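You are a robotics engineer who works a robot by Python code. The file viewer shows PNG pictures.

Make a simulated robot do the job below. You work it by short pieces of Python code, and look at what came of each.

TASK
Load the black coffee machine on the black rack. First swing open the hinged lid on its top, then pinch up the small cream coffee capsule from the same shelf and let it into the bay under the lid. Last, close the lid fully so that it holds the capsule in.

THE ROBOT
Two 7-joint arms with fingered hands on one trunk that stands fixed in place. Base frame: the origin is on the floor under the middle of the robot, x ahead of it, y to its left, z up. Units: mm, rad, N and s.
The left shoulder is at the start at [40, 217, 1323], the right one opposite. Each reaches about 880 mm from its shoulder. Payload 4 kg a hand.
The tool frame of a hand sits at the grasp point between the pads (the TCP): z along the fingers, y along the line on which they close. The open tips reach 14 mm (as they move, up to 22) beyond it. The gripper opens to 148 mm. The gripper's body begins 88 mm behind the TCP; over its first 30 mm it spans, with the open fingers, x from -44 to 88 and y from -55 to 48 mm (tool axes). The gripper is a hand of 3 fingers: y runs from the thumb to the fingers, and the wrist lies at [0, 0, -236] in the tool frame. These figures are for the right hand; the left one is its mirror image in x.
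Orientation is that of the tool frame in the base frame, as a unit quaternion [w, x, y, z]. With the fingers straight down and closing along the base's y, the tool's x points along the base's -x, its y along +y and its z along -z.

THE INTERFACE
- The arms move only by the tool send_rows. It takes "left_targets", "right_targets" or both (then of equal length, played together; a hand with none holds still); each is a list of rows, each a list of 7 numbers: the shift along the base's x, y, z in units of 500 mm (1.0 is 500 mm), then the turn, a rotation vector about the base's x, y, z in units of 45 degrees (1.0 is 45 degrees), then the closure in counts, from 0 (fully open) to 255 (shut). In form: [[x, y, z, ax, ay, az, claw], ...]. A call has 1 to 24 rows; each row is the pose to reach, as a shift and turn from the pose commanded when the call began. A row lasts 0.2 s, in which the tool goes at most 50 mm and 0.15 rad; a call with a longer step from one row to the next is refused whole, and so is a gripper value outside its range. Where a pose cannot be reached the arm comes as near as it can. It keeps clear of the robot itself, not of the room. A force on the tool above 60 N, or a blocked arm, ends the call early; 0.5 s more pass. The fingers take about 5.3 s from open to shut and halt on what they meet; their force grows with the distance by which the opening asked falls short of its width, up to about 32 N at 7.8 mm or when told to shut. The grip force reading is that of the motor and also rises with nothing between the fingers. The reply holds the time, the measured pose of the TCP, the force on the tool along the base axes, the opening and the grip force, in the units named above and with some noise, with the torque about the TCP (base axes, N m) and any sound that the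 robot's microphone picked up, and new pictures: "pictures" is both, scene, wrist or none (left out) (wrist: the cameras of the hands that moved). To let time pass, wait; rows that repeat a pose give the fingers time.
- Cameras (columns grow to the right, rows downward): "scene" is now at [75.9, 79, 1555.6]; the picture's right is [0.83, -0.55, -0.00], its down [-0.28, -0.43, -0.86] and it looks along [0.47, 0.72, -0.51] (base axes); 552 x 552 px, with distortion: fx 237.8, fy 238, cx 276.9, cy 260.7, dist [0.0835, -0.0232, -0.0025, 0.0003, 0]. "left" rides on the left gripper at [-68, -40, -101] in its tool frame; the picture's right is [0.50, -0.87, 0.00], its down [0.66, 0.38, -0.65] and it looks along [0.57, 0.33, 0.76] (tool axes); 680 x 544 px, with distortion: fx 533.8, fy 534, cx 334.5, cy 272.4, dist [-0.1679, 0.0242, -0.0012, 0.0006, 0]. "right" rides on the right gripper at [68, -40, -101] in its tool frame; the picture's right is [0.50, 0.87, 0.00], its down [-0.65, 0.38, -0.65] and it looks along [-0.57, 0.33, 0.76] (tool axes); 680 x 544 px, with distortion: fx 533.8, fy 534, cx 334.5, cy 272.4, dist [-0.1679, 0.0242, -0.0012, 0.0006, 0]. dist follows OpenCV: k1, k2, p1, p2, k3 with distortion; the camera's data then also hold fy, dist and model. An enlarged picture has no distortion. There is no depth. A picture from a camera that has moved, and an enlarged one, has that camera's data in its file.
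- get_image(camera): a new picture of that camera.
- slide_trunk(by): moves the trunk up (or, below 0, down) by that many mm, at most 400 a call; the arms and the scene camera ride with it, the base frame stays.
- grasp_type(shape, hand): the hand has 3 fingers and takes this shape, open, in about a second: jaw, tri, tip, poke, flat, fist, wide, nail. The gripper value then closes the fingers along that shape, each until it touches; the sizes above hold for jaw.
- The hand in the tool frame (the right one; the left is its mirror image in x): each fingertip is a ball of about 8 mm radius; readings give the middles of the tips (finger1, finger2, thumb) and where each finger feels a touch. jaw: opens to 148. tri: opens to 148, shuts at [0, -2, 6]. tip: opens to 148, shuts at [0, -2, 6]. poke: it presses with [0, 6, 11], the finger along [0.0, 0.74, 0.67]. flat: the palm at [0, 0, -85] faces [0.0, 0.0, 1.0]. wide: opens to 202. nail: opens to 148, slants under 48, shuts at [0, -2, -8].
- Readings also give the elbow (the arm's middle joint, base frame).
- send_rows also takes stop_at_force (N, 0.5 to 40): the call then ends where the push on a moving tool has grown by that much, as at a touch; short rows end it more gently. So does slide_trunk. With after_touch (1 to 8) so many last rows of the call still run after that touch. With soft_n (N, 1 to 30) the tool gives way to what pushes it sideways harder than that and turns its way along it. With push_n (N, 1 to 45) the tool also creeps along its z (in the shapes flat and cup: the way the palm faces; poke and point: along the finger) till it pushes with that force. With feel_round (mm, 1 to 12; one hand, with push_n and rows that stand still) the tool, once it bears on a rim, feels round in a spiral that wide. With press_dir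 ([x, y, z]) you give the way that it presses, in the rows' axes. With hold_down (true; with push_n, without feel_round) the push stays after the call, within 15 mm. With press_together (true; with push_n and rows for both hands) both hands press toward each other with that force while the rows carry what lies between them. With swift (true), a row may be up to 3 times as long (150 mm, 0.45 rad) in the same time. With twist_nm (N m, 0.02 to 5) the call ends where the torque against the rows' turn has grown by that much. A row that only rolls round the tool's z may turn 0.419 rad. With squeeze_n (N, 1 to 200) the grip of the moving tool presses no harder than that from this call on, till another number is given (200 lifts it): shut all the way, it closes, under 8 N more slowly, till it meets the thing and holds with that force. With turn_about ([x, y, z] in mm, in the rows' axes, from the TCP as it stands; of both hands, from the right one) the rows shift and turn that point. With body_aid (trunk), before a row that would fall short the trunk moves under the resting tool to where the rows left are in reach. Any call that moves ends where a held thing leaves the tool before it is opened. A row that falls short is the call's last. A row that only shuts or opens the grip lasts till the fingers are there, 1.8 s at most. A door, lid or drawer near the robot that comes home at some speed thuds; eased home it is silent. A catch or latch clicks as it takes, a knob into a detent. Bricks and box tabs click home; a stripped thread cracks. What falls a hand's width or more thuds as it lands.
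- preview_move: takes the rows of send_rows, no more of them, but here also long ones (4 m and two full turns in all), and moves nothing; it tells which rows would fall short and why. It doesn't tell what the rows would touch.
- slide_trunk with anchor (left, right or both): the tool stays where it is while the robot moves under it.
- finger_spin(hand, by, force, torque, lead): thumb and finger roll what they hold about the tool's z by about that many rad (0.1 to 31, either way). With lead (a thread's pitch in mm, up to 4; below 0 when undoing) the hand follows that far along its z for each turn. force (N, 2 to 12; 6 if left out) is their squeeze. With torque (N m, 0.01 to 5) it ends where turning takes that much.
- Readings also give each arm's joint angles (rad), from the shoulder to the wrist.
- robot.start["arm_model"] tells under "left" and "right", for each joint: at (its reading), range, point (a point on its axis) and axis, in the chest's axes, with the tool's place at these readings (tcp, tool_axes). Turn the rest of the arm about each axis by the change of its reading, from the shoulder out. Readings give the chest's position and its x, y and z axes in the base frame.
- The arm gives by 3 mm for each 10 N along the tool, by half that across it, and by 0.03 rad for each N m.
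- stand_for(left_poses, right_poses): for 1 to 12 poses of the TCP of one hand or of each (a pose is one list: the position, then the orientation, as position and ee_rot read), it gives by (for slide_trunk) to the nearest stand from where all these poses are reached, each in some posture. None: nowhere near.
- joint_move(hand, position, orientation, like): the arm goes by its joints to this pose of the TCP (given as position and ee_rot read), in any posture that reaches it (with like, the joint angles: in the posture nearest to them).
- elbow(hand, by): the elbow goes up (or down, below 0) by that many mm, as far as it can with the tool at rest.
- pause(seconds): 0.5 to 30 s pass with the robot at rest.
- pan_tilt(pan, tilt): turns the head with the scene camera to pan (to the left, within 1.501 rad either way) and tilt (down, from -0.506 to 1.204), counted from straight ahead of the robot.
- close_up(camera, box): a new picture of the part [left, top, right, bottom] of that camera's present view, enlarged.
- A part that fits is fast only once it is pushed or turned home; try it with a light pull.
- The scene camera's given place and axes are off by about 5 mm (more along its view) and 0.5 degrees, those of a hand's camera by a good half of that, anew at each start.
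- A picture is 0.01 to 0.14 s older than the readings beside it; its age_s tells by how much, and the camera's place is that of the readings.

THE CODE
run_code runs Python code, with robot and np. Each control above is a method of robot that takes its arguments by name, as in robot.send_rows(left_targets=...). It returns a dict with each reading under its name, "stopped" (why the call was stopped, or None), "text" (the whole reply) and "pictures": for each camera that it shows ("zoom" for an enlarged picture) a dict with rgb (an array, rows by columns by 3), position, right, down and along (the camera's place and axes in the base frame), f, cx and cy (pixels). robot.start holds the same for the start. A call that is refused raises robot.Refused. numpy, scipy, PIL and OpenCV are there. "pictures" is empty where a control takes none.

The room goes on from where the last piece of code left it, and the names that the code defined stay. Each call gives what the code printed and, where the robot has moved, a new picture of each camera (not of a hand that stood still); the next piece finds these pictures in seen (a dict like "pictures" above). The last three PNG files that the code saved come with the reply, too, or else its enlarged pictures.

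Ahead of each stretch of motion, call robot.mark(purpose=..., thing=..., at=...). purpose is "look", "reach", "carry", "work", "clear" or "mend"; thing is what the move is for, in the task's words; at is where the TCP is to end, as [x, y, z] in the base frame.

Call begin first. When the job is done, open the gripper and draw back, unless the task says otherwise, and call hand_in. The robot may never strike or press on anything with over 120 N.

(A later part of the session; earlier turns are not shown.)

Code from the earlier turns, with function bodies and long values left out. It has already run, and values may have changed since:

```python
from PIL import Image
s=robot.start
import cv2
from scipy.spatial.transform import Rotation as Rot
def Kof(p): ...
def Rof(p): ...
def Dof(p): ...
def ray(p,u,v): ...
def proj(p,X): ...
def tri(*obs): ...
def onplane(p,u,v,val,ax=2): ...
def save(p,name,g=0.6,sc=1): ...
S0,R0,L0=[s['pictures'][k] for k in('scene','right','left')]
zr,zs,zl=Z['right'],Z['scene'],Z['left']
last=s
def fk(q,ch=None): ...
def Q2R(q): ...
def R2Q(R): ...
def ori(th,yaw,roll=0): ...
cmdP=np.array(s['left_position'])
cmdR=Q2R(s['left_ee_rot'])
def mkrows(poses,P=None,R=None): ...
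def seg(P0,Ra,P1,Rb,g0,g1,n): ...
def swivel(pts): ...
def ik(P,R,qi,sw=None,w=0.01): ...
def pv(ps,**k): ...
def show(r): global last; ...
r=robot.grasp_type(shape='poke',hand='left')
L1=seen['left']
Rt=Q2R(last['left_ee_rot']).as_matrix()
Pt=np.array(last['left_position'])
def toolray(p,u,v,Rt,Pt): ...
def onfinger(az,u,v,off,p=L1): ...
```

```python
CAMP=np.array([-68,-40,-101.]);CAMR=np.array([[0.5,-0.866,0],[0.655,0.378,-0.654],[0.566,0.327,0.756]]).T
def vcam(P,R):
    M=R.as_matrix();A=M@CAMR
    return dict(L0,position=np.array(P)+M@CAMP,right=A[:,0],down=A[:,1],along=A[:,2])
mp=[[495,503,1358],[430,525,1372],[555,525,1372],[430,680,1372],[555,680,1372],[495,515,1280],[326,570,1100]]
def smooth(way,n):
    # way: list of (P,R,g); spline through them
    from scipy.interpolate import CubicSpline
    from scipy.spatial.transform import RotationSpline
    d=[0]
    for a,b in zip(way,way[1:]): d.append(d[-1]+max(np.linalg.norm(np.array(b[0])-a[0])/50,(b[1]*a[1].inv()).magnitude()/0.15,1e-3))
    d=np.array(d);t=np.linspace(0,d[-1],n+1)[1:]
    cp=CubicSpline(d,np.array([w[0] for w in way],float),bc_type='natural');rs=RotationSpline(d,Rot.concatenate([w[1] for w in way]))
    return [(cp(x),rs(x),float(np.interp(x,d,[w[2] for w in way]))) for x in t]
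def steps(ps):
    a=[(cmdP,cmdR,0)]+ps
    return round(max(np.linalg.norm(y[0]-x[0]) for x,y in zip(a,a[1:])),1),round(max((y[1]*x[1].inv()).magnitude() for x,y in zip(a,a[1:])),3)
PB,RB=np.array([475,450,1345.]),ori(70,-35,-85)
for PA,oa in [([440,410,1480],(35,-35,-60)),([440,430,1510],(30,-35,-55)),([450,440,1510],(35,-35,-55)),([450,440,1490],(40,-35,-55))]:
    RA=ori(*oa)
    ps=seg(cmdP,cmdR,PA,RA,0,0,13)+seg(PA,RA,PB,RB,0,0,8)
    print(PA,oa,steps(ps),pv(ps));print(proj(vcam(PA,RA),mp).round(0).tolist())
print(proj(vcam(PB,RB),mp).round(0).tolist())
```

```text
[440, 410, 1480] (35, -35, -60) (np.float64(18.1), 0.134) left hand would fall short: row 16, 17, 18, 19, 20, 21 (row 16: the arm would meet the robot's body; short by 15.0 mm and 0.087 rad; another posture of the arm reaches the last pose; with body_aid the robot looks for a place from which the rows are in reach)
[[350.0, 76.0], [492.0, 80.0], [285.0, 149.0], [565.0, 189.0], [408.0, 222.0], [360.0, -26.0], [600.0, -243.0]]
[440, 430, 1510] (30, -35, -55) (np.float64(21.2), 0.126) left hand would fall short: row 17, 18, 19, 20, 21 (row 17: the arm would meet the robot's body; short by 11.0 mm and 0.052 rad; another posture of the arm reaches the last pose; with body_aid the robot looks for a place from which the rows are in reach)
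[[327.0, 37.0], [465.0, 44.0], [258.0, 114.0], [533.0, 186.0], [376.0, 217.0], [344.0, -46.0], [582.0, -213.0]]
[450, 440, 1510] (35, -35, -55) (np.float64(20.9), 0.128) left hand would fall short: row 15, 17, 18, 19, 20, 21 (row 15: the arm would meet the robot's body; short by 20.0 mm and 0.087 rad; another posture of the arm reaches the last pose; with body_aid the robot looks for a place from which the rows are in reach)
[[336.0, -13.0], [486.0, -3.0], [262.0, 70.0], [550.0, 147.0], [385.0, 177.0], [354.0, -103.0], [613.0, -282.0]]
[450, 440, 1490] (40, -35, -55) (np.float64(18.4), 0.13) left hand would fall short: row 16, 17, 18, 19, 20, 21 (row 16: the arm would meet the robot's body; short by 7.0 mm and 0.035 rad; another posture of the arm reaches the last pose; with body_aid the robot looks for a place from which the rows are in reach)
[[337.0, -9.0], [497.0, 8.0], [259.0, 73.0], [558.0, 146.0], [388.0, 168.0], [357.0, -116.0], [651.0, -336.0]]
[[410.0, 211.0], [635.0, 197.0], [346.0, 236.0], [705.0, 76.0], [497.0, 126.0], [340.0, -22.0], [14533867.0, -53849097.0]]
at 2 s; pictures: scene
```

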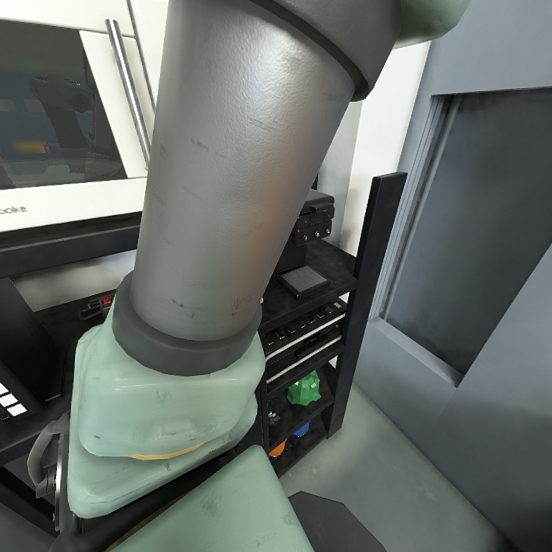

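```python
PA,RA=np.array([440,410,1480.]),ori(30,-35,-55)
ps=seg(cmdP,cmdR,PA,RA,0,0,13)+seg(PA,RA,PB,RB,0,0,8)
for dv in ([0,-60,0],[0,-100,0],[20,-150,0],[20,-200,0]):
    rr=[list(np.r_[np.array(dv)*min(1,(i+1)/8)/500,0,0,0,0]) for i in range(len(ps))]
    r=robot.preview_move(left_targets=mkrows(ps),right_targets=rr);print(dv,r['text'][:300])
print()
for ob in [(50,-35,-85),(55,-50,-85),(60,-60,-85),(45,-50,-85),(70,-60,-85),(40,-35,-85)]:
    ps=seg(cmdP,cmdR,PA,RA,0,0,13)+seg(PA,RA,[480,480,1345],ori(*ob),0,0,8)
    print(ob,pv(ps))
```

```text
[0, -60, 0] left hand would fall short: row 15, 17, 18, 19, 20, 21 (row 15: the arm would meet the robot's body; short by 7.0 mm and 0.035 rad; another posture of the arm reaches the last pose; with body_aid the robot looks for a place from which the rows are in reach)
left fingertips at the last pose, as now b
[0, -100, 0] left hand would fall short: row 15, 17, 18, 19, 20, 21 (row 15: the arm would meet the robot's body; short by 7.0 mm and 0.035 rad; another posture of the arm reaches the last pose; with body_aid the robot looks for a place from which the rows are in reach)
left fingertips at the last pose, as now b
[20, -150, 0] left hand would fall short: row 15, 17, 18, 19, 20, 21 (row 15: the arm would meet the robot's body; short by 7.0 mm and 0.035 rad; another posture of the arm reaches the last pose; with body_aid the robot looks for a place from which the rows are in reach)
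left fingertips at the last pose, as now b
[20, -200, 0] left hand would fall short: row 15, 17, 18, 19, 20, 21 (row 15: the arm would meet the robot's body; short by 7.0 mm and 0.035 rad; another posture of the arm reaches the last pose; with body_aid the robot looks for a place from which the rows are in reach)
left fingertips at the last pose, as now b

(50, -35, -85) every row is in reach
(55, -50, -85) every row is in reach
(60, -60, -85) left hand would fall short: row 19 (row 19: joint 1, 3 at its end (1 is at the shoulder); short by 14.0 mm and 0.087 rad; another posture of the arm reaches the last pose; with body_aid the robot looks for a place from which the rows are in reach)
(45, -50, -85) every row is in reach
(70, -60, -85) left hand would fall short: row 18, 19, 20, 21 (row 18: joint 1, 3 at its end (1 is at the shoulder); short by 8.0 mm and 0.07 rad; another posture of the arm reaches the last pose; with body_aid the robot looks for a place from which the rows are in reach)
(40, -35, -85) every row is in reach
at 2 s; pictures: scene
```

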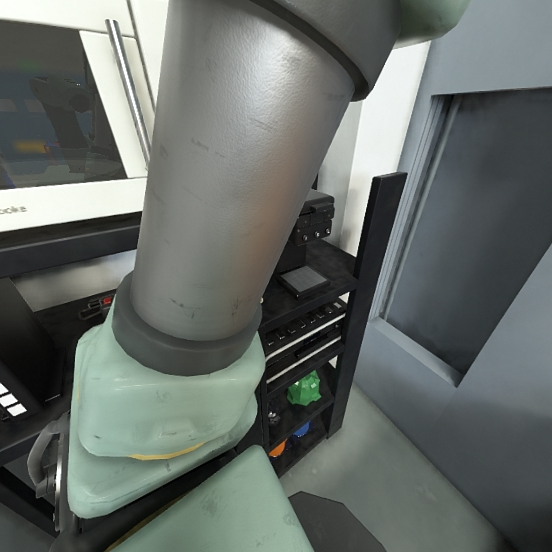

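```python
def go(ps,**k):
    global cmdP,cmdR
    r=robot.send_rows(left_targets=mkrows(ps),**k)
    if r['stopped'] is None: cmdP,cmdR=np.array(ps[-1][0],float),ps[-1][1]
    else: cmdP,cmdR=np.array(r['left_position']),Q2R(r['left_ee_rot'])
    show(r);print('err',(np.array(r['left_position'])-ps[-1][0]).round(1),np.degrees((Q2R(r['left_ee_rot'])*ps[-1][1].inv()).as_rotvec()).round(2))
    return r
PA,RA=np.array([435,410,1480.]),ori(25,-35,-50)
ps=seg(cmdP,cmdR,PA,RA,0,0,12)
t=pv(ps);print(steps(ps),t,proj(vcam(PA,RA),mp).round(0).tolist())
if t.startswith('every'):
    robot.mark(purpose='reach',thing='hinged lid of the coffee machine',at=PA.tolist())
    r=go(ps)
```

```text
(np.float64(15.7), 0.128) every row is in reach [[325.0, 135.0], [458.0, 155.0], [250.0, 199.0], [510.0, 277.0], [356.0, 295.0], [344.0, 48.0], [580.0, -106.0]]
stopped None
clock 5.9
left_position [433.9, 409.0, 1479.3]
left_ee_rot [-0.029, 0.659, 0.72, 0.217]
left_ft_force [0.3, -0.4, 0.2]
left_torque [-0.01, -0.02, 0.03]
left_gripper_width 0.0
left_gripper_force 0.0
left_fingertips [[-17.0, 9.8, -33.3], [17.3, 8.8, -32.4], [-0.4, -0.1, 6.4]]
left_joint angles [2.786, -0.321, 2.199, 1.531, 0.023, 1.419, 1.974]
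left_elbow [179.4, 123.3, 1646.4]
chest position [3.7, 0.3, 1321.6]
  * left joints allow a turn about the tool's z of [5.236, 0.0]
err [-1.1 -1.  -0.7] [ 0.25 -0.14  0.07]
at 6 s; pictures: scene, left
```

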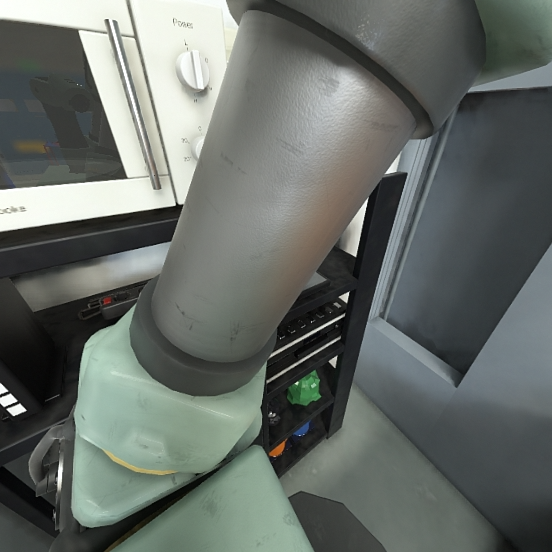

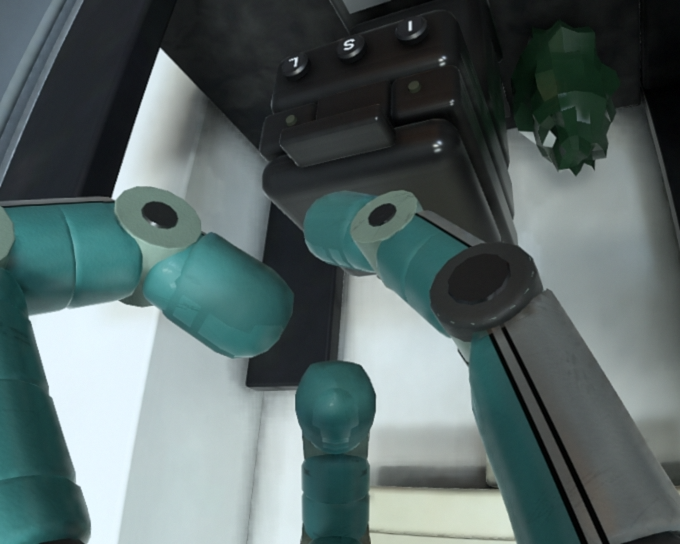

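```python
L2,S2=seen['left'],seen['scene']
def zoom(cam,box,name,g=0.6):
    p=robot.close_up(camera=cam,box=box)['pictures']['zoom'];save(p,name,g);return p
za=zoom('left',[240,0,510,216],'z1.png')
zb=zoom('left',[380,80,600,256],'z2.png')
zc=zoom('scene',[100,20,320,240],'z3.png',1)
```

```text
at 6 s; pictures: z1.png, z2.png, z3.png
```

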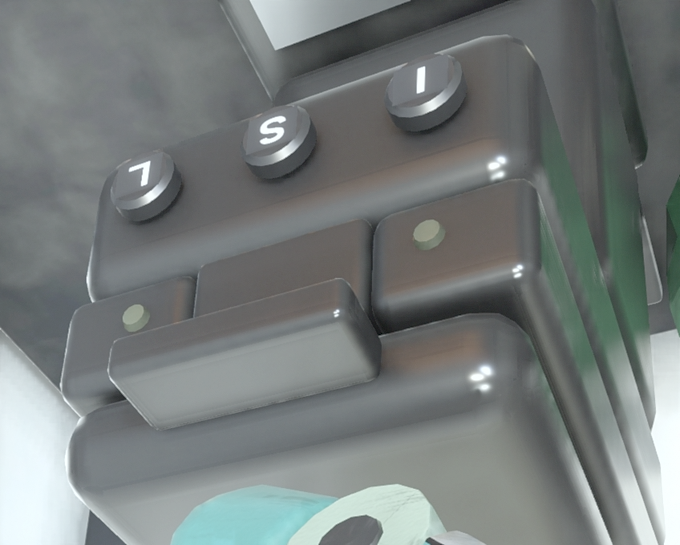

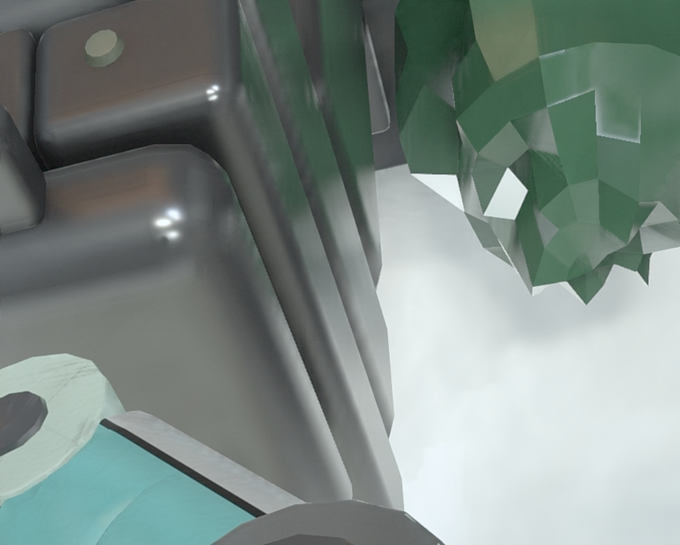

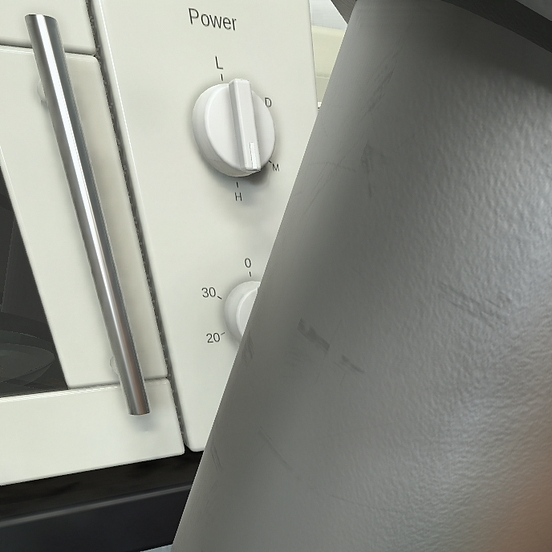

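```python
F={'I':((460,173),(223,267),(421,80)),'S':((379,229),(269,253),(272,131)),'L':((305,279),(314,239),(141,176)),'lampL':((522,262),(221,202),(427,232)),'lampR':((353,370),(313,178),(134,315)),
'tabTFL':((505,344),(260,152),(337,313)),'tabBFL':((495,323),(261,166),(342,279)),'tabTBR':((415,438),(312,125),(158,429)),'trayBR':((296,107),(227,376),(275,50))}
for n,(a,b,c) in F.items():
    print(n,tri((zr,*a),(zs,*b),(za,*c)),tri((zs,*b),(za,*c)))
print('0',tri((zc,248,263),(L0,165.5,405)));print('30',tri((zc,208,293),(L0,203,407)));print('H',tri((zc,238,197),(L0,149.5,465.5)))
for z in (1358,1365):
    print(z,'lid left edge',[onplane(zb,u,v,z).round(0) for u,v in [(230,175),(290,330),(350,480),(352,498)]])
for x in (420,425):
    print(x,[onplane(zb,u,v,x,0).round(0) for u,v in [(350,480),(400,485),(393,425),(380,280),(389,130)]])
```

```text
I (array([ 444.655,  503.048, 1289.771]), [4.1, 0.8, 3.4]) (array([ 448.405,  505.182, 1287.405]), [0.7, 0.7])
S (array([ 482.608,  501.478, 1290.989]), [3.4, 0.9, 2.9]) (array([ 486.73 ,  504.18 , 1288.294]), [0.2, 0.2])
L (array([ 518.378,  497.691, 1293.973]), [3.0, 1.7, 2.5]) (array([ 522.97 ,  500.903, 1291.302]), [0.9, 0.9])
lampL (array([ 443.885,  507.418, 1332.972]), [4.0, 0.3, 3.7]) (array([ 447.713,  509.885, 1330.685]), [1.2, 1.2])
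lampR (array([ 518.416,  503.413, 1335.599]), [1.8, 0.8, 1.7]) (array([ 522.025,  506.145, 1333.203]), [0.1, 0.1])
tabTFL (array([ 455.496,  487.21 , 1368.988]), [3.4, 0.4, 3.8]) (array([ 459.455,  489.962, 1366.418]), [1.7, 1.7])
tabBFL (array([ 454.266,  485.097, 1361.65 ]), [3.7, 0.6, 3.4]) (array([ 458.44 ,  487.907, 1358.916]), [0.9, 0.9])
tabTBR (array([ 504.483,  497.219, 1375.941]), [1.9, 1.9, 1.4]) (array([ 508.309,  500.292, 1373.496]), [1.0, 1.0])
trayBR (array([ 535.569,  595.532, 1127.894]), [4.5, 2.8, 3.2]) (array([ 541.161,  599.618, 1123.168]), [1.3, 1.3])
0 (array([ 211.925,  491.004, 1534.406]), [2.5, 2.5])
30 (array([ 185.86 ,  492.461, 1519.12 ]), [2.8, 2.8])
H (array([ 211.725,  491.35 , 1567.353]), [2.8, 2.8])
1358 lid left edge [array([ 428.,  519., 1358.]), array([ 428.,  570., 1358.]), array([ 428.,  636., 1358.]), array([ 429.,  645., 1358.])]
1365 lid left edge [array([ 426.,  511., 1365.]), array([ 426.,  559., 1365.]), array([ 426.,  623., 1365.]), array([ 427.,  632., 1365.])]
420 [array([ 420.,  580., 1388.]), array([ 420.,  663., 1347.]), array([ 420.,  658., 1332.]), array([ 420.,  654., 1290.]), array([ 420.,  709., 1195.])]
425 [array([ 425.,  614., 1370.]), array([ 425.,  708., 1323.]), array([ 425.,  702., 1306.]), array([ 425.,  698., 1259.]), array([ 425.,  760., 1152.])]
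at 6 s; pictures: none, as the robot has not moved
```

```python
print([onplane(za,*F[k][2],1332) for k in('lampL','lampR')],[onplane(za,*F[k][2],1289) for k in 'ISL'])
def chain(az,pts):
    a=np.radians(az);e=np.array([np.cos(a),np.sin(a),0]);out=[]
    for (r0,z0,s0),(r1,z1,s1) in zip(pts,pts[1:]):
        for t in np.linspace(0,1,7): out.append(np.r_[e*(r0+(r1-r0)*t)+[0,0,z0+(z1-z0)*t],s0+(s1-s0)*t])
    return np.array(out)
TH=chain(-90,[(0,6.4,8),(15,-6,9)]);TH2=chain(-90,[(15,-6,9),(33,-35,12),(35,-90,13)])
FG=np.vstack([chain(a,[(19.6,-33,8),(41,-22,9),(57,-45,12),(37,-90,13)]) for a in(30,150)])
CM=np.array([[-68,-40,-101,25.]])
def sdbox(X,lo,hi,rr=3):
    lo=np.array(lo)+rr;hi=np.array(hi)-rr;q=np.maximum(lo-X,X-hi);return np.linalg.norm(np.maximum(q,0),axis=1)+np.minimum(q.max(1),0)-rr
HG=np.array([485,640,1362.])
def lidR(phi):return Rot.from_euler('x',-phi,degrees=True)
def clear(P,R,phi,S):
    X=P+R.apply(S[:,:3]);Y=lidR(phi).inv().apply(X-HG)+HG
    return [round(float((d-S[:,3]).min()),1) for d in (sdbox(Y,[455,487,1357],[515,515,1371]),sdbox(Y,[426,509,1356],[544,640,1380],8),np.minimum(sdbox(X,[426,509,1262],[544,700,1355],6),sdbox(X,[438,502,1279],[533,520,1299])))]
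for th in (50,57):
  for yaw in (-25,-35,-50):
    for roll in (-30,-50,-70,-90):
        R=ori(th,yaw,roll);P=np.array([487,497,1347.])-R.apply([0,0,6.4])
        print(th,yaw,roll,'tip',clear(P,R,0,TH),'th2',clear(P,R,0,TH2),'fg',clear(P,R,0,FG),'cam',clear(P,R,0,CM)[2])
```

```text
[array([ 447.665,  507.172, 1332.   ]), array([ 522.879,  507.254, 1332.   ])] [array([ 448.254,  503.153, 1289.   ]), array([ 486.521,  503.366, 1289.   ]), array([ 523.967,  503.621, 1289.   ])]
50 -25 -30 tip [2.0, 10.2, 4.0] th2 [4.1, 21.1, 16.0] fg [7.4, 5.9, 29.2] cam 118.7
50 -25 -50 tip [0.6, 10.2, 4.0] th2 [-0.2, 16.6, 12.4] fg [9.6, 10.5, 33.2] cam 112.6
50 -25 -70 tip [-3.0, 10.2, 4.0] th2 [-7.0, 11.7, 8.7] fg [10.8, 13.9, 35.1] cam 101.6
50 -25 -90 tip [-7.0, 7.0, 4.0] th2 [-13.6, 7.0, 6.1] fg [10.7, 17.4, 35.5] cam 90.2
50 -35 -30 tip [2.0, 10.2, 4.0] th2 [3.0, 18.8, 13.3] fg [6.6, 4.7, 28.4] cam 113.6
50 -35 -50 tip [0.4, 10.2, 4.0] th2 [-2.7, 14.0, 9.3] fg [8.9, 10.2, 32.7] cam 103.4
50 -35 -70 tip [-3.0, 8.9, 4.0] th2 [-8.7, 8.9, 5.5] fg [10.3, 14.8, 35.6] cam 91.7
50 -35 -90 tip [-7.0, 4.2, 3.1] th2 [-14.2, 3.8, 3.2] fg [11.2, 20.0, 37.2] cam 80.3
50 -50 -30 tip [2.0, 10.2, 4.0] th2 [0.2, 15.0, 8.7] fg [6.3, 3.7, 27.2] cam 99.9
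50 -50 -50 tip [0.4, 9.9, 4.0] th2 [-3.8, 9.5, 4.3] fg [8.2, 9.9, 31.9] cam 88.5
50 -50 -70 tip [-3.0, 4.7, 0.6] th2 [-8.7, 1.2, 0.6] fg [9.4, 16.2, 35.6] cam 76.6
50 -50 -90 tip [-7.0, 0.2, -1.0] th2 [-14.2, -4.8, -1.0] fg [10.6, 23.6, 38.5] cam 66.0
57 -25 -30 tip [2.0, 10.2, 4.0] th2 [6.1, 21.9, 15.7] fg [6.5, 8.4, 30.2] cam 119.0
57 -25 -50 tip [2.0, 10.2, 4.0] th2 [2.1, 17.6, 12.3] fg [9.3, 13.7, 34.7] cam 112.6
57 -25 -70 tip [-1.5, 10.2, 4.0] th2 [-4.4, 12.8, 9.0] fg [11.0, 17.6, 37.2] cam 101.6
57 -25 -90 tip [-5.8, 8.3, 4.0] th2 [-11.7, 8.3, 6.6] fg [11.5, 21.5, 38.0] cam 90.4
57 -35 -30 tip [2.0, 10.2, 4.0] th2 [5.4, 19.7, 13.0] fg [5.2, 6.5, 28.9] cam 113.7
57 -35 -50 tip [2.0, 10.2, 4.0] th2 [0.3, 15.0, 9.2] fg [8.2, 12.9, 33.9] cam 103.4
57 -35 -70 tip [-1.5, 10.0, 4.0] th2 [-6.0, 10.0, 5.7] fg [10.4, 18.3, 37.3] cam 91.6
57 -35 -90 tip [-5.8, 5.4, 3.5] th2 [-12.0, 5.3, 3.5] fg [11.9, 23.8, 39.6] cam 80.4
57 -50 -30 tip [2.0, 10.2, 4.0] th2 [3.6, 16.1, 8.5] fg [3.7, 4.5, 27.0] cam 99.9
57 -50 -50 tip [2.0, 10.2, 4.0] th2 [-0.6, 11.1, 4.3] fg [6.3, 12.0, 32.2] cam 88.4
57 -50 -70 tip [-1.5, 5.9, 0.7] th2 [-5.9, 2.9, 0.7] fg [8.5, 19.1, 36.0] cam 76.6
57 -50 -90 tip [-5.8, 1.3, -1.0] th2 [-12.0, -3.0, -1.0] fg [10.6, 26.6, 38.9] cam 66.0
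at 6 s; pictures: none, as the robot has not moved
```

```python
TIP=np.array([0,0,6.4])
def arc(phi,y=497,z=1349): return HG+lidR(phi).apply(np.array([486,y,z])-HG)
for o in [(57,-35,-45),(55,-32,-45),(52,-35,-42),(50,-35,-40),(52,-40,-42)]:
    R=ori(*o);Ppre=np.array([482,470,1348.])-R.apply(TIP)
    ps=seg(cmdP,cmdR,Ppre,R,0,0,7)+[(arc(0)-R.apply(TIP),R,0)]+[(arc(f)-R.apply(TIP),R,0) for f in range(8,113,8)]
    print(o,pv(ps), [clear(p,r,0,np.vstack([TH,TH2,FG]))[0] for p,r,g in ps[:8]])
R=ori(52,-35,-42)
for f in range(0,121,15):
    P=arc(f)-R.apply(TIP);print(f,arc(f).round(0),clear(P,R,f,TH),clear(P,R,f,TH2),clear(P,R,f,FG))
```

```text
(57, -35, -45) left hand would fall short: row 7 (row 7: the arm would meet the robot's body; short by 21.0 mm and 0.087 rad; another posture of the arm reaches the last pose; with body_aid the robot looks for a place from which the rows are in reach) [102.2, 82.3, 63.2, 45.1, 28.7, 17.2, 12.3, 0.0]
(55, -32, -45) left hand would fall short: row 6, 7, 8 (row 6: the arm would meet the robot's body; short by 10.0 mm and 0.035 rad; another posture of the arm reaches the last pose; with body_aid the robot looks for a place from which the rows are in reach) [102.2, 82.4, 63.2, 45.1, 28.8, 17.2, 12.3, -0.1]
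(52, -35, -42) every row is in reach [102.2, 82.4, 63.2, 45.1, 28.8, 17.2, 12.3, -1.0]
(50, -35, -40) every row is in reach [102.2, 82.4, 63.3, 45.2, 28.8, 17.2, 12.3, -1.1]
(52, -40, -42) every row is in reach [102.2, 82.4, 63.2, 45.1, 28.8, 17.2, 12.3, -2.2]
0 [ 486.  497. 1349.] [0.0, 9.0, 4.0] [-1.0, 15.2, 10.9] [9.7, 10.7, 33.4]
15 [ 486.  499. 1386.] [0.0, 9.0, 26.9] [1.7, 15.8, 28.7] [10.4, 18.4, 63.6]
30 [ 486.  510. 1422.] [0.0, 9.0, 58.3] [3.9, 16.0, 58.3] [12.5, 26.3, 83.3]
45 [ 486.  530. 1454.] [0.0, 9.0, 88.8] [5.4, 15.7, 88.8] [15.8, 34.0, 104.8]
60 [ 486.  557. 1479.] [0.0, 9.0, 114.2] [6.4, 15.1, 114.2] [20.0, 41.1, 126.1]
75 [ 486.  590. 1497.] [0.0, 9.0, 131.6] [6.9, 14.0, 131.6] [24.1, 46.4, 143.5]
90 [ 486.  627. 1505.] [0.0, 9.0, 139.9] [6.9, 12.6, 139.9] [27.3, 48.9, 151.8]
105 [ 486.  664. 1503.] [0.0, 9.0, 138.3] [6.3, 11.0, 138.3] [30.7, 47.6, 150.3]
120 [ 486.  700. 1492.] [0.0, 8.7, 127.2] [5.2, 9.0, 127.2] [34.1, 43.3, 139.1]
at 6 s; pictures: scene
```

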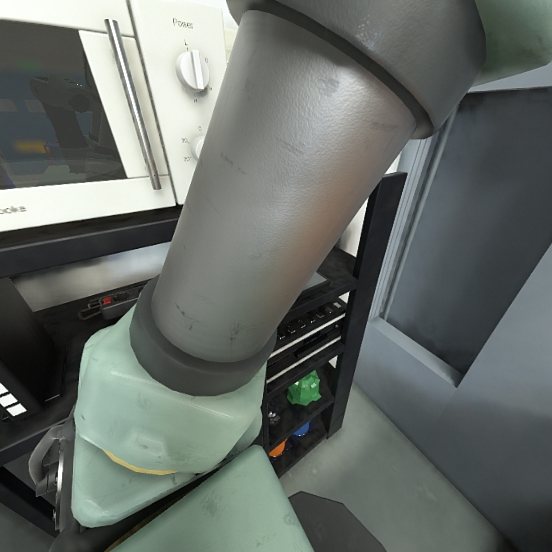

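```python
RL=ori(52,-35,-40);Ppre=np.array([483,470,1345.])-RL.apply(TIP)
ps=seg(cmdP,cmdR,Ppre,RL,0,0,7)
t=pv(ps);print(t,steps(ps))
if t.startswith('every'):
    robot.mark(purpose='reach',thing='hinged lid of the coffee machine',at=Ppre.tolist())
    r=go(ps)
    zd=zoom('left',[200,120,560,408],'z1.png')
```

```text
every row is in reach (np.float64(21.3), 0.072)
stopped None
clock 8.3
left_position [477.5, 463.1, 1349.3]
left_ee_rot [-0.019, 0.547, 0.713, 0.439]
left_ft_force [-0.1, -0.1, -0.4]
left_torque [0.0, 0.03, 0.0]
left_gripper_width 0.0
left_gripper_force 0.0
left_fingertips [[-17.0, 9.8, -33.3], [17.3, 8.8, -32.4], [-0.4, -0.1, 6.4]]
left_joint angles [2.705, -0.309, 2.466, 2.094, 0.442, 0.063, 2.601]
left_elbow [213.0, 121.3, 1632.4]
chest position [4.0, 0.5, 1322.4]
  * left joints allow a turn about the tool's z of [6.283, 0.0]
err [-2.6 -2.8  0.4] [ 0.08 -0.08  0.  ]
at 8 s; pictures: scene, left, z1.png
```

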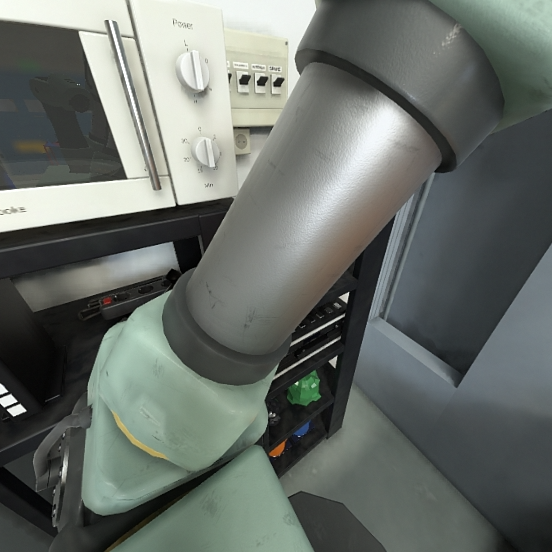

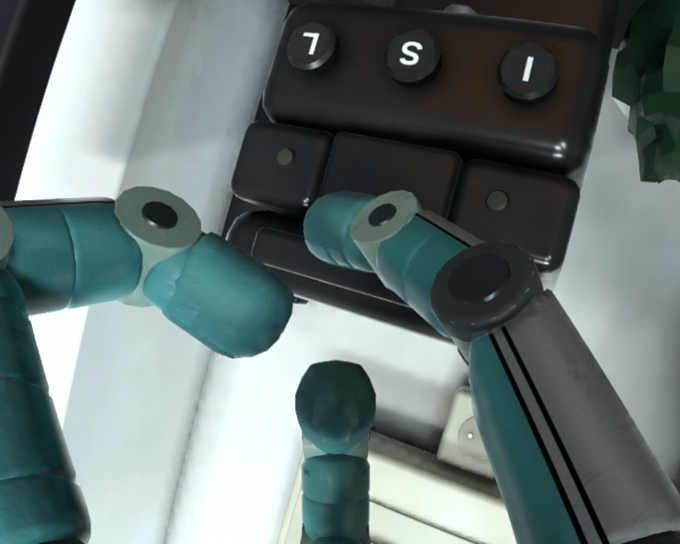

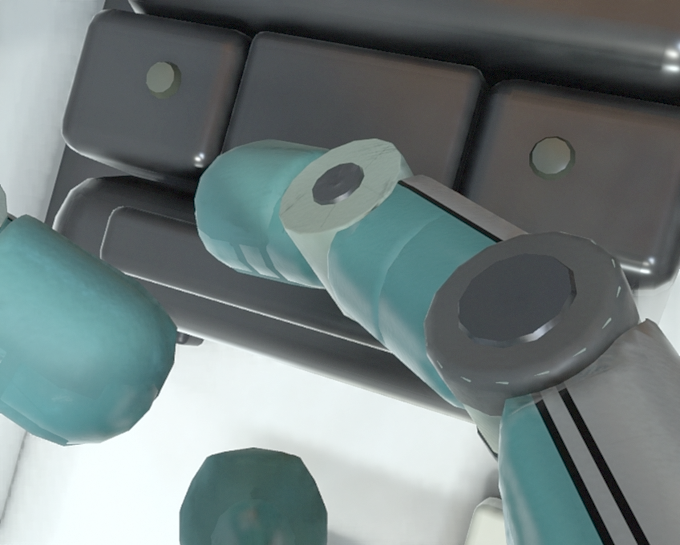

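```python
L3,S3=seen['left'],seen['scene']
for n,uv in {'I':(527,69),'S':(411,54),'L':(311,43)}.items(): print(n,tri((za,*F[n][2]),(L3,*uv)))
for n,uv in {'lampL':(549,156),'lampR':(160,77)}.items(): print(n,tri((za,*F[n][2]),(zd,*uv)))
print('tab BFR',tri((za,117,339),(zd,115,208)),'tab TFR',tri((za,110,375),(zd,101,258)))
print('mid block BL',tri((za,368,220),(zd,480,68)),'BR',tri((za,203,265),(zd,258,33)))
for y in (484,487,490): print(y,onplane(zd,170,219,y+2,1),onplane(za,170,323,y+1,1),onplane(zd,250,311,y+3,1))
print('mw',tri((S3,237,196),(L0,143,207)),tri((S3,177,205),(L0,250,320)),'top',onplane(S3,221,8,491,1),'post',onplane(S3,199,218,480,1))
```

```text
I (array([ 451.349,  511.952, 1277.935]), [0.1, 0.1])
S (array([ 490.946,  512.054, 1278.104]), [0.2, 0.2])
L (array([ 530.494,  512.884, 1277.443]), [0.2, 0.2])
lampL (array([ 451.547,  518.526, 1320.431]), [0.1, 0.1])
lampR (array([ 530.888,  518.603, 1320.439]), [0.0, 0.0])
tab BFR (array([ 518.99 ,  495.928, 1349.328]), [0.2, 0.2]) tab TFR (array([ 519.921,  496.898, 1358.703]), [0.0, 0.0])
mid block BL (array([ 468.505,  523.449, 1306.076]), [0.1, 0.1]) BR (array([ 513.186,  521.059, 1307.438]), [0.1, 0.1])
484 [ 502.755  486.    1349.029] [ 497.514  485.    1359.818] [ 485.253  487.    1359.767]
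487 [ 504.333  489.    1348.935] [ 499.479  488.    1356.845] [ 486.449  490.    1359.902]
490 [ 505.911  492.    1348.842] [ 501.444  491.    1353.873] [ 487.645  493.    1360.037]
mw (array([ 263.984,  496.113, 1427.135]), [2.2, 2.2]) (array([ 156.018,  496.531, 1427.431]), [2.7, 2.7]) top [ 263.053  491.    1667.038] post [ 181.009  480.    1407.124]
at 8 s; pictures: none, as the robot has not moved
```

```python
def rebase():
    global cmdP,cmdR
    cmdP,cmdR=np.array(last['left_position']),Q2R(last['left_ee_rot'])
rebase()
HG=np.array([491,655,1352.])
def arc(phi,y=507,z=1340): return HG+lidR(phi).apply(np.array([491,y,z])-HG)
off=RL.apply(TIP)
pts=[[486,484,1337],[491,506,1336]]+[arc(f) for f in range(4,41,6)]
ps=[(np.array(p,float)-off,RL,0) for p in pts]
t=pv(ps);print(t,steps(ps))
if t.startswith('every'):
    robot.mark(purpose='work',thing='hinged lid of the coffee machine',at=ps[-1][0].tolist())
    r=go(ps,stop_at_force=12)
```

```text
every row is in reach (np.float64(22.6), 0.002)
stopped None
clock 14.9
left_position [491.6, 529.8, 1440.1]
left_ee_rot [-0.018, 0.547, 0.713, 0.438]
left_ft_force [0.8, -0.3, -2.1]
left_torque [0.01, 0.01, 0.03]
left_gripper_width 0.0
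left_gripper_force 0.1
left_fingertips [[-17.0, 9.8, -33.3], [17.3, 8.8, -32.4], [-0.4, -0.1, 6.4]]
left_joint angles [2.735, -0.194, 2.302, 1.77, 0.248, 0.401, 2.464]
left_elbow [202.3, 169.7, 1647.7]
chest position [5.4, 1.3, 1321.5]
  * left_touch [None, None, [5.8, 2.8, 5.8]]
  * left joints allow a turn about the tool's z of [6.283, -0.873]
err [ 3.5  0.  -1.8] [-0.06 -0.1  -0.05]
at 15 s; pictures: scene, left
```

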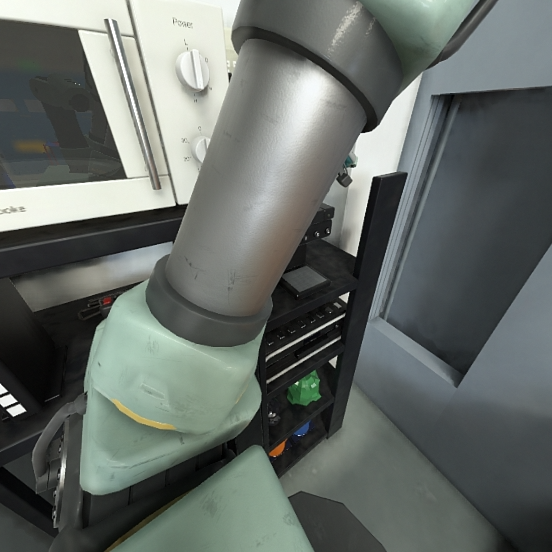

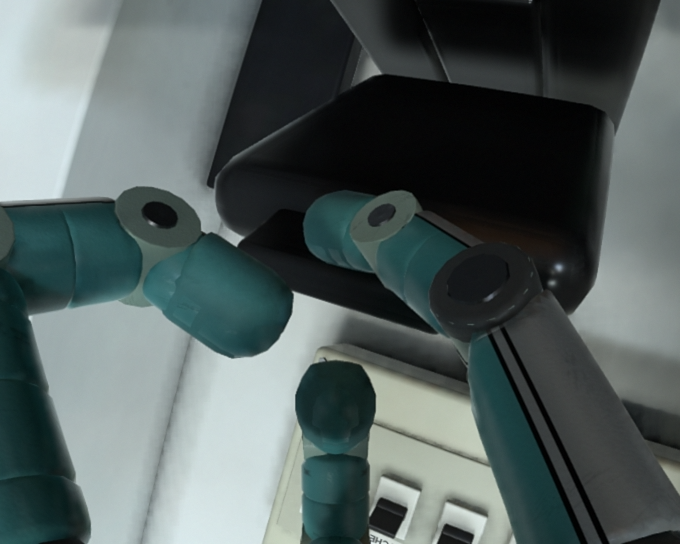

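```python
L4=seen['left']
def boxedges(lo,hi):
    import itertools
    c=np.array(list(itertools.product(*zip(lo,hi))),float)
    return [(c[i],c[j]) for i in range(8) for j in range(i+1,8) if (c[i]!=c[j]).sum()==1]
def overlay(p,edges,name,g=0.5,sc=2,pts=()):
    a=((p['rgb']/255.)**g*255).astype('uint8');a=cv2.resize(a,None,fx=sc,fy=sc,interpolation=cv2.INTER_CUBIC)
    for A,B in edges:
        X=np.linspace(A,B,12);c=(X-p['position'])@Rof(p);ok=(c[:,2]>10)&(np.hypot(c[:,0],c[:,1])<1.2*c[:,2])
        if ok.sum()>1: cv2.polylines(a,[(proj(p,X[ok])*sc).astype('int32')],False,(255,40,40),1,cv2.LINE_AA)
    for X in pts: cv2.drawMarker(a,tuple(int(v) for v in proj(p,X)[0]*sc),(255,255,0),cv2.MARKER_CROSS,14,1)
    Image.fromarray(a).save(name)
def lidedges(phi): return [(HG+lidR(phi).apply(a-HG),HG+lidR(phi).apply(b-HG)) for a,b in boxedges([431,520,1347],[551,655,1372])+boxedges([460,495,1348.5],[522,520,1361.5])]
overlay(L4,lidedges(39),'z1.png',0.45)
for z in (1342,1346,1350): print(z,[onplane(L4,u,v,z).round(0) for u,v in [(383,74),(450,82),(543,95),(600,106),(330,0),(657,0),(420,0),(538,10)]])
```

```text
1342 [array([ 548.,  668., 1342.]), array([ 512.,  667., 1342.]), array([ 465.,  665., 1342.]), array([ 439.,  666., 1342.]), array([ 549.,  596., 1342.]), array([ 429.,  573., 1342.]), array([ 510.,  591., 1342.]), array([ 466.,  590., 1342.])]
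1346 [array([ 544.,  658., 1346.]), array([ 509.,  657., 1346.]), array([ 464.,  655., 1346.]), array([ 439.,  656., 1346.]), array([ 545.,  589., 1346.]), array([ 429.,  567., 1346.]), array([ 507.,  584., 1346.]), array([ 465.,  583., 1346.])]
1350 [array([ 540.,  648., 1350.]), array([ 506.,  647., 1350.]), array([ 463.,  645., 1350.]), array([ 439.,  646., 1350.]), array([ 541.,  581., 1350.]), array([ 430.,  561., 1350.]), array([ 504.,  577., 1350.]), array([ 464.,  576., 1350.])]
at 15 s; pictures: z1.png
```

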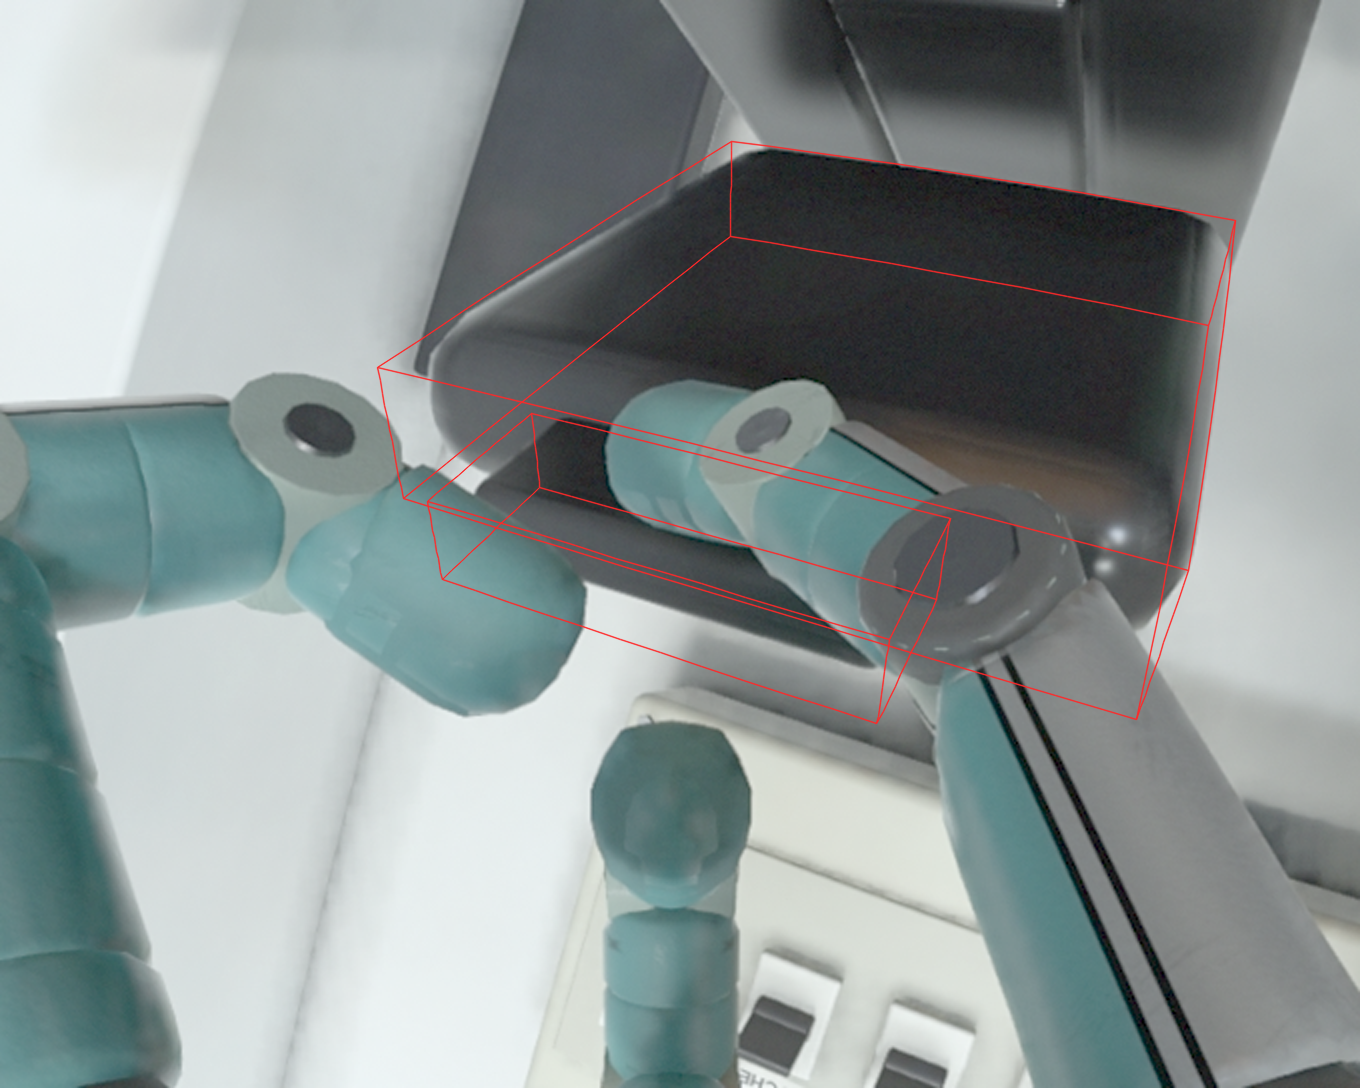

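```python
OBS={'mw':([-250,491,1420],[267,850,1685]),'knobs':([185,460,1490],[240,491,1630]),'handle':([115,440,1445],[140,491,1665]),'mwshelf':([-300,478,1375],[277,830,1412]),'post':([175,478,0],[277,505,1412]),
'mach':([429,512,1250],[553,800,1346]),'col':([429,605,1090],[553,800,1260]),'base':([429,505,1085],[563,800,1118]),'postR':([660,475,0],[790,520,1415]),'shelf':([270,478,1050],[780,830,1088]),'green':([300,680,1088],[410,800,1220])}
def armclear(ps,verbose=True):
    q=np.array(last['left_joint angles']);worst={}
    for i,(P,R,g) in enumerate(ps):
        q,e=ik(P,R,q,w=0.05);pts=fk(q)[2];z=R.as_matrix()[:,2]
        parts={'upper':(np.linspace(pts[1],pts[3],8),65),'fore':(np.vstack([np.linspace(pts[3],pts[4],3),np.linspace(pts[4],pts[5],8)]),55),'wrist':(np.linspace(pts[5],P-100*z,6),52),'cam':(np.array([P+R.apply(CAMP)]),28)}
        for pn,(X,rad) in parts.items():
            for on,(lo,hi) in OBS.items():
                d=sdbox(X,lo,hi,0).min()-rad
                if pn not in worst or d<worst[pn][0]: worst[pn]=(round(float(d)),on,i)
    print(worst,'end q',q.round(2),'elbow',pts[3].round(0),'wrist',pts[5].round(0));return min(w[0] for w in worst.values())
rebase();HG=np.array([491,657,1346.])
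RE=ori(62,-15,-50);dv=(RE*cmdR.inv()).as_rotvec();ps=[]
fs=np.arange(47,108,6)
for i,f in enumerate(fs):
    R=Rot.from_rotvec(dv*(i+1)/len(fs))*cmdR
    ps.append((arc(f,y=508+min(i,2))-R.apply(TIP)+[2,0,0],R,0))
t=pv(ps);print(t,steps(ps));c=armclear(ps)
if t.startswith('every') and c>25:
    robot.mark(purpose='work',thing='hinged lid of the coffee machine',at=ps[-1][0].tolist())
    r=go(ps,stop_at_force=4)
```

```text
every row is in reach (np.float64(22.4), 0.031)
{'upper': (144, 'handle', 10), 'fore': (97, 'mw', 8), 'wrist': (104, 'mw', 4), 'cam': (96, 'mach', 10)} end q [2.42 0.02 1.97 1.27 0.08 0.58 2.6 ] elbow [ 292.  250. 1588.] wrist [ 438.  488. 1602.]
stopped stopped in row 9 (left hand): the force on the tool changed by as much as was asked; the commanded pose now lies on the row's line, as far along as the tool got
clock 20.9
left_position [489.3, 637.8, 1495.9]
left_ee_rot [-0.115, 0.489, 0.722, 0.475]
left_ft_force [1.0, -2.5, -0.1]
left_torque [0.0, 0.03, 0.01]
left_gripper_width 0.0
left_gripper_force 0.1
left_fingertips [[-17.0, 9.8, -33.3], [17.3, 8.8, -32.4], [-0.4, -0.1, 6.4]]
left_joint angles [2.532, -0.084, 2.035, 1.414, 0.14, 0.583, 2.498]
left_elbow [260.7, 214.5, 1615.1]
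chest position [4.5, 2.1, 1323.1]
  * left_touch [None, None, [5.1, 1.9, 14.4]]
  * left joints allow a turn about the tool's z of [6.283, -1.396]
  * stopped in row 9 (left hand) the force on the tool changed by as much as was asked; the commanded pose now lies on the row's line, as far along as the tool got
err [ -2.2 -51.    4.6] [-3.9  -0.83 -4.37]
at 21 s; pictures: scene, left
```

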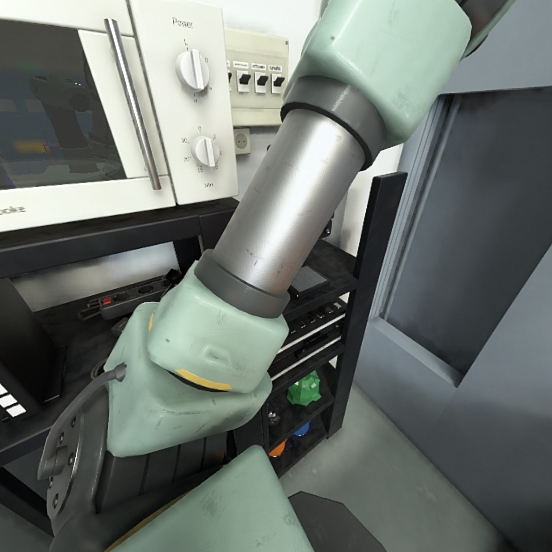

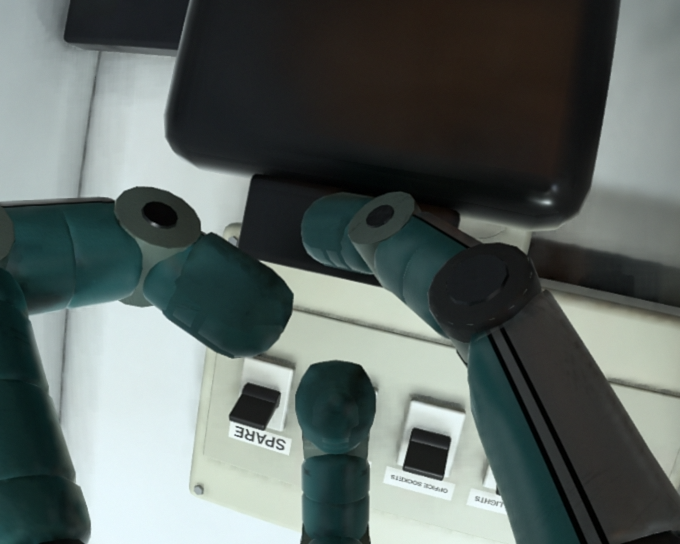

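```python
L5=seen['left']
rebase();R=cmdR
ps=[(arc(f,y=510)-R.apply(TIP)+[1,0,0],R,0) for f in (91,95,99)]
print(steps(ps))
robot.mark(purpose='work',thing='hinged lid of the coffee machine',at=ps[-1][0].tolist())
r=go(ps,stop_at_force=3.5)
```

```text
(np.float64(10.7), 0.0)
stopped stopped in row 1 (left hand): the force on the tool changed by as much as was asked; the commanded pose now lies on the row's line, as far along as the tool got
clock 21.9
left_position [488.3, 637.3, 1497.5]
left_ee_rot [-0.116, 0.488, 0.723, 0.476]
left_ft_force [0.4, -2.2, -0.5]
left_torque [-0.03, -0.03, 0.03]
left_gripper_width 0.0
left_gripper_force 0.0
left_fingertips [[-17.0, 9.8, -33.3], [17.3, 8.8, -32.4], [0.0, 0.5, 5.9]]
left_joint angles [2.527, -0.084, 2.03, 1.41, 0.147, 0.588, 2.494]
left_elbow [263.1, 211.5, 1613.2]
chest position [4.3, 1.7, 1323.1]
  * left_touch [None, None, [5.0, 2.1, 15.2]]
  * left joints allow a turn about the tool's z of [6.283, -1.396]
  * stopped in row 1 (left hand) the force on the tool changed by as much as was asked; the commanded pose now lies on the row's line, as far along as the tool got
err [ -1.8 -31.7   2. ] [ 0.1  -0.04  0.18]
at 22 s; pictures: scene
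```

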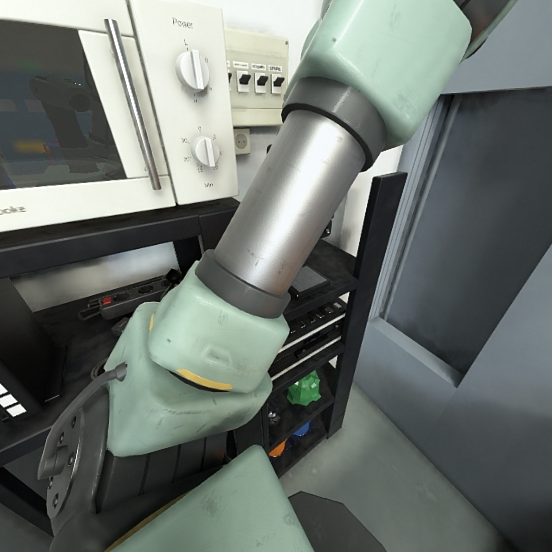

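```python
rebase()
P1,R1=np.array([455,485,1450.]),ori(18,0,-60)
ps=smooth([(cmdP,cmdR,0),(np.array([484,590,1495.]),ori(52,-17,-50),0),(P1,R1,0)],8)
t=pv(ps);print(t,steps(ps));c=armclear(ps);print(proj(vcam(P1,R1),[[491,563,1346],[326,570,1100],[491,657,1480]]))
if t.startswith('every') and c>25:
    robot.mark(purpose='clear',thing='hinged lid of the coffee machine',at=P1.tolist())
    r=go(ps)
    ze=zoom('left',[100,0,420,256],'z1.png')
    save(robot.get_image(camera='right')['pictures']['right'],'z2.png')
```

```text
every row is in reach (np.float64(32.4), 0.099)
{'upper': (157, 'handle', 7), 'fore': (116, 'mw', 0), 'wrist': (120, 'mw', 0), 'cam': (122, 'mach', 0)} end q [ 2.53 -0.07  2.12  1.13 -0.2   1.75  2.28] elbow [ 262.  218. 1616.] wrist [ 455.  412. 1674.]
[[256.691 155.36 ]
 [498.495 -62.346]
 [261.679 487.639]]
stopped None
clock 24.7
left_position [457.7, 485.6, 1451.4]
left_ee_rot [-0.081, 0.493, 0.855, 0.136]
left_ft_force [0.2, -0.7, 0.2]
left_torque [0.01, -0.02, -0.02]
left_gripper_width 0.0
left_gripper_force 0.1
left_fingertips [[-17.0, 9.8, -33.3], [17.3, 8.8, -32.4], [0.2, 0.4, 5.8]]
left_joint angles [2.532, -0.077, 2.096, 1.14, -0.19, 1.756, 2.264]
left_elbow [264.9, 215.5, 1615.4]
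chest position [4.6, 1.8, 1323.2]
  * left joints allow a turn about the tool's z of [5.585, -1.92]
err [2.7 0.6 1.4] [0.22 0.23 0.1 ]
at 25 s; pictures: scene, left, z1.png, z2.png
```

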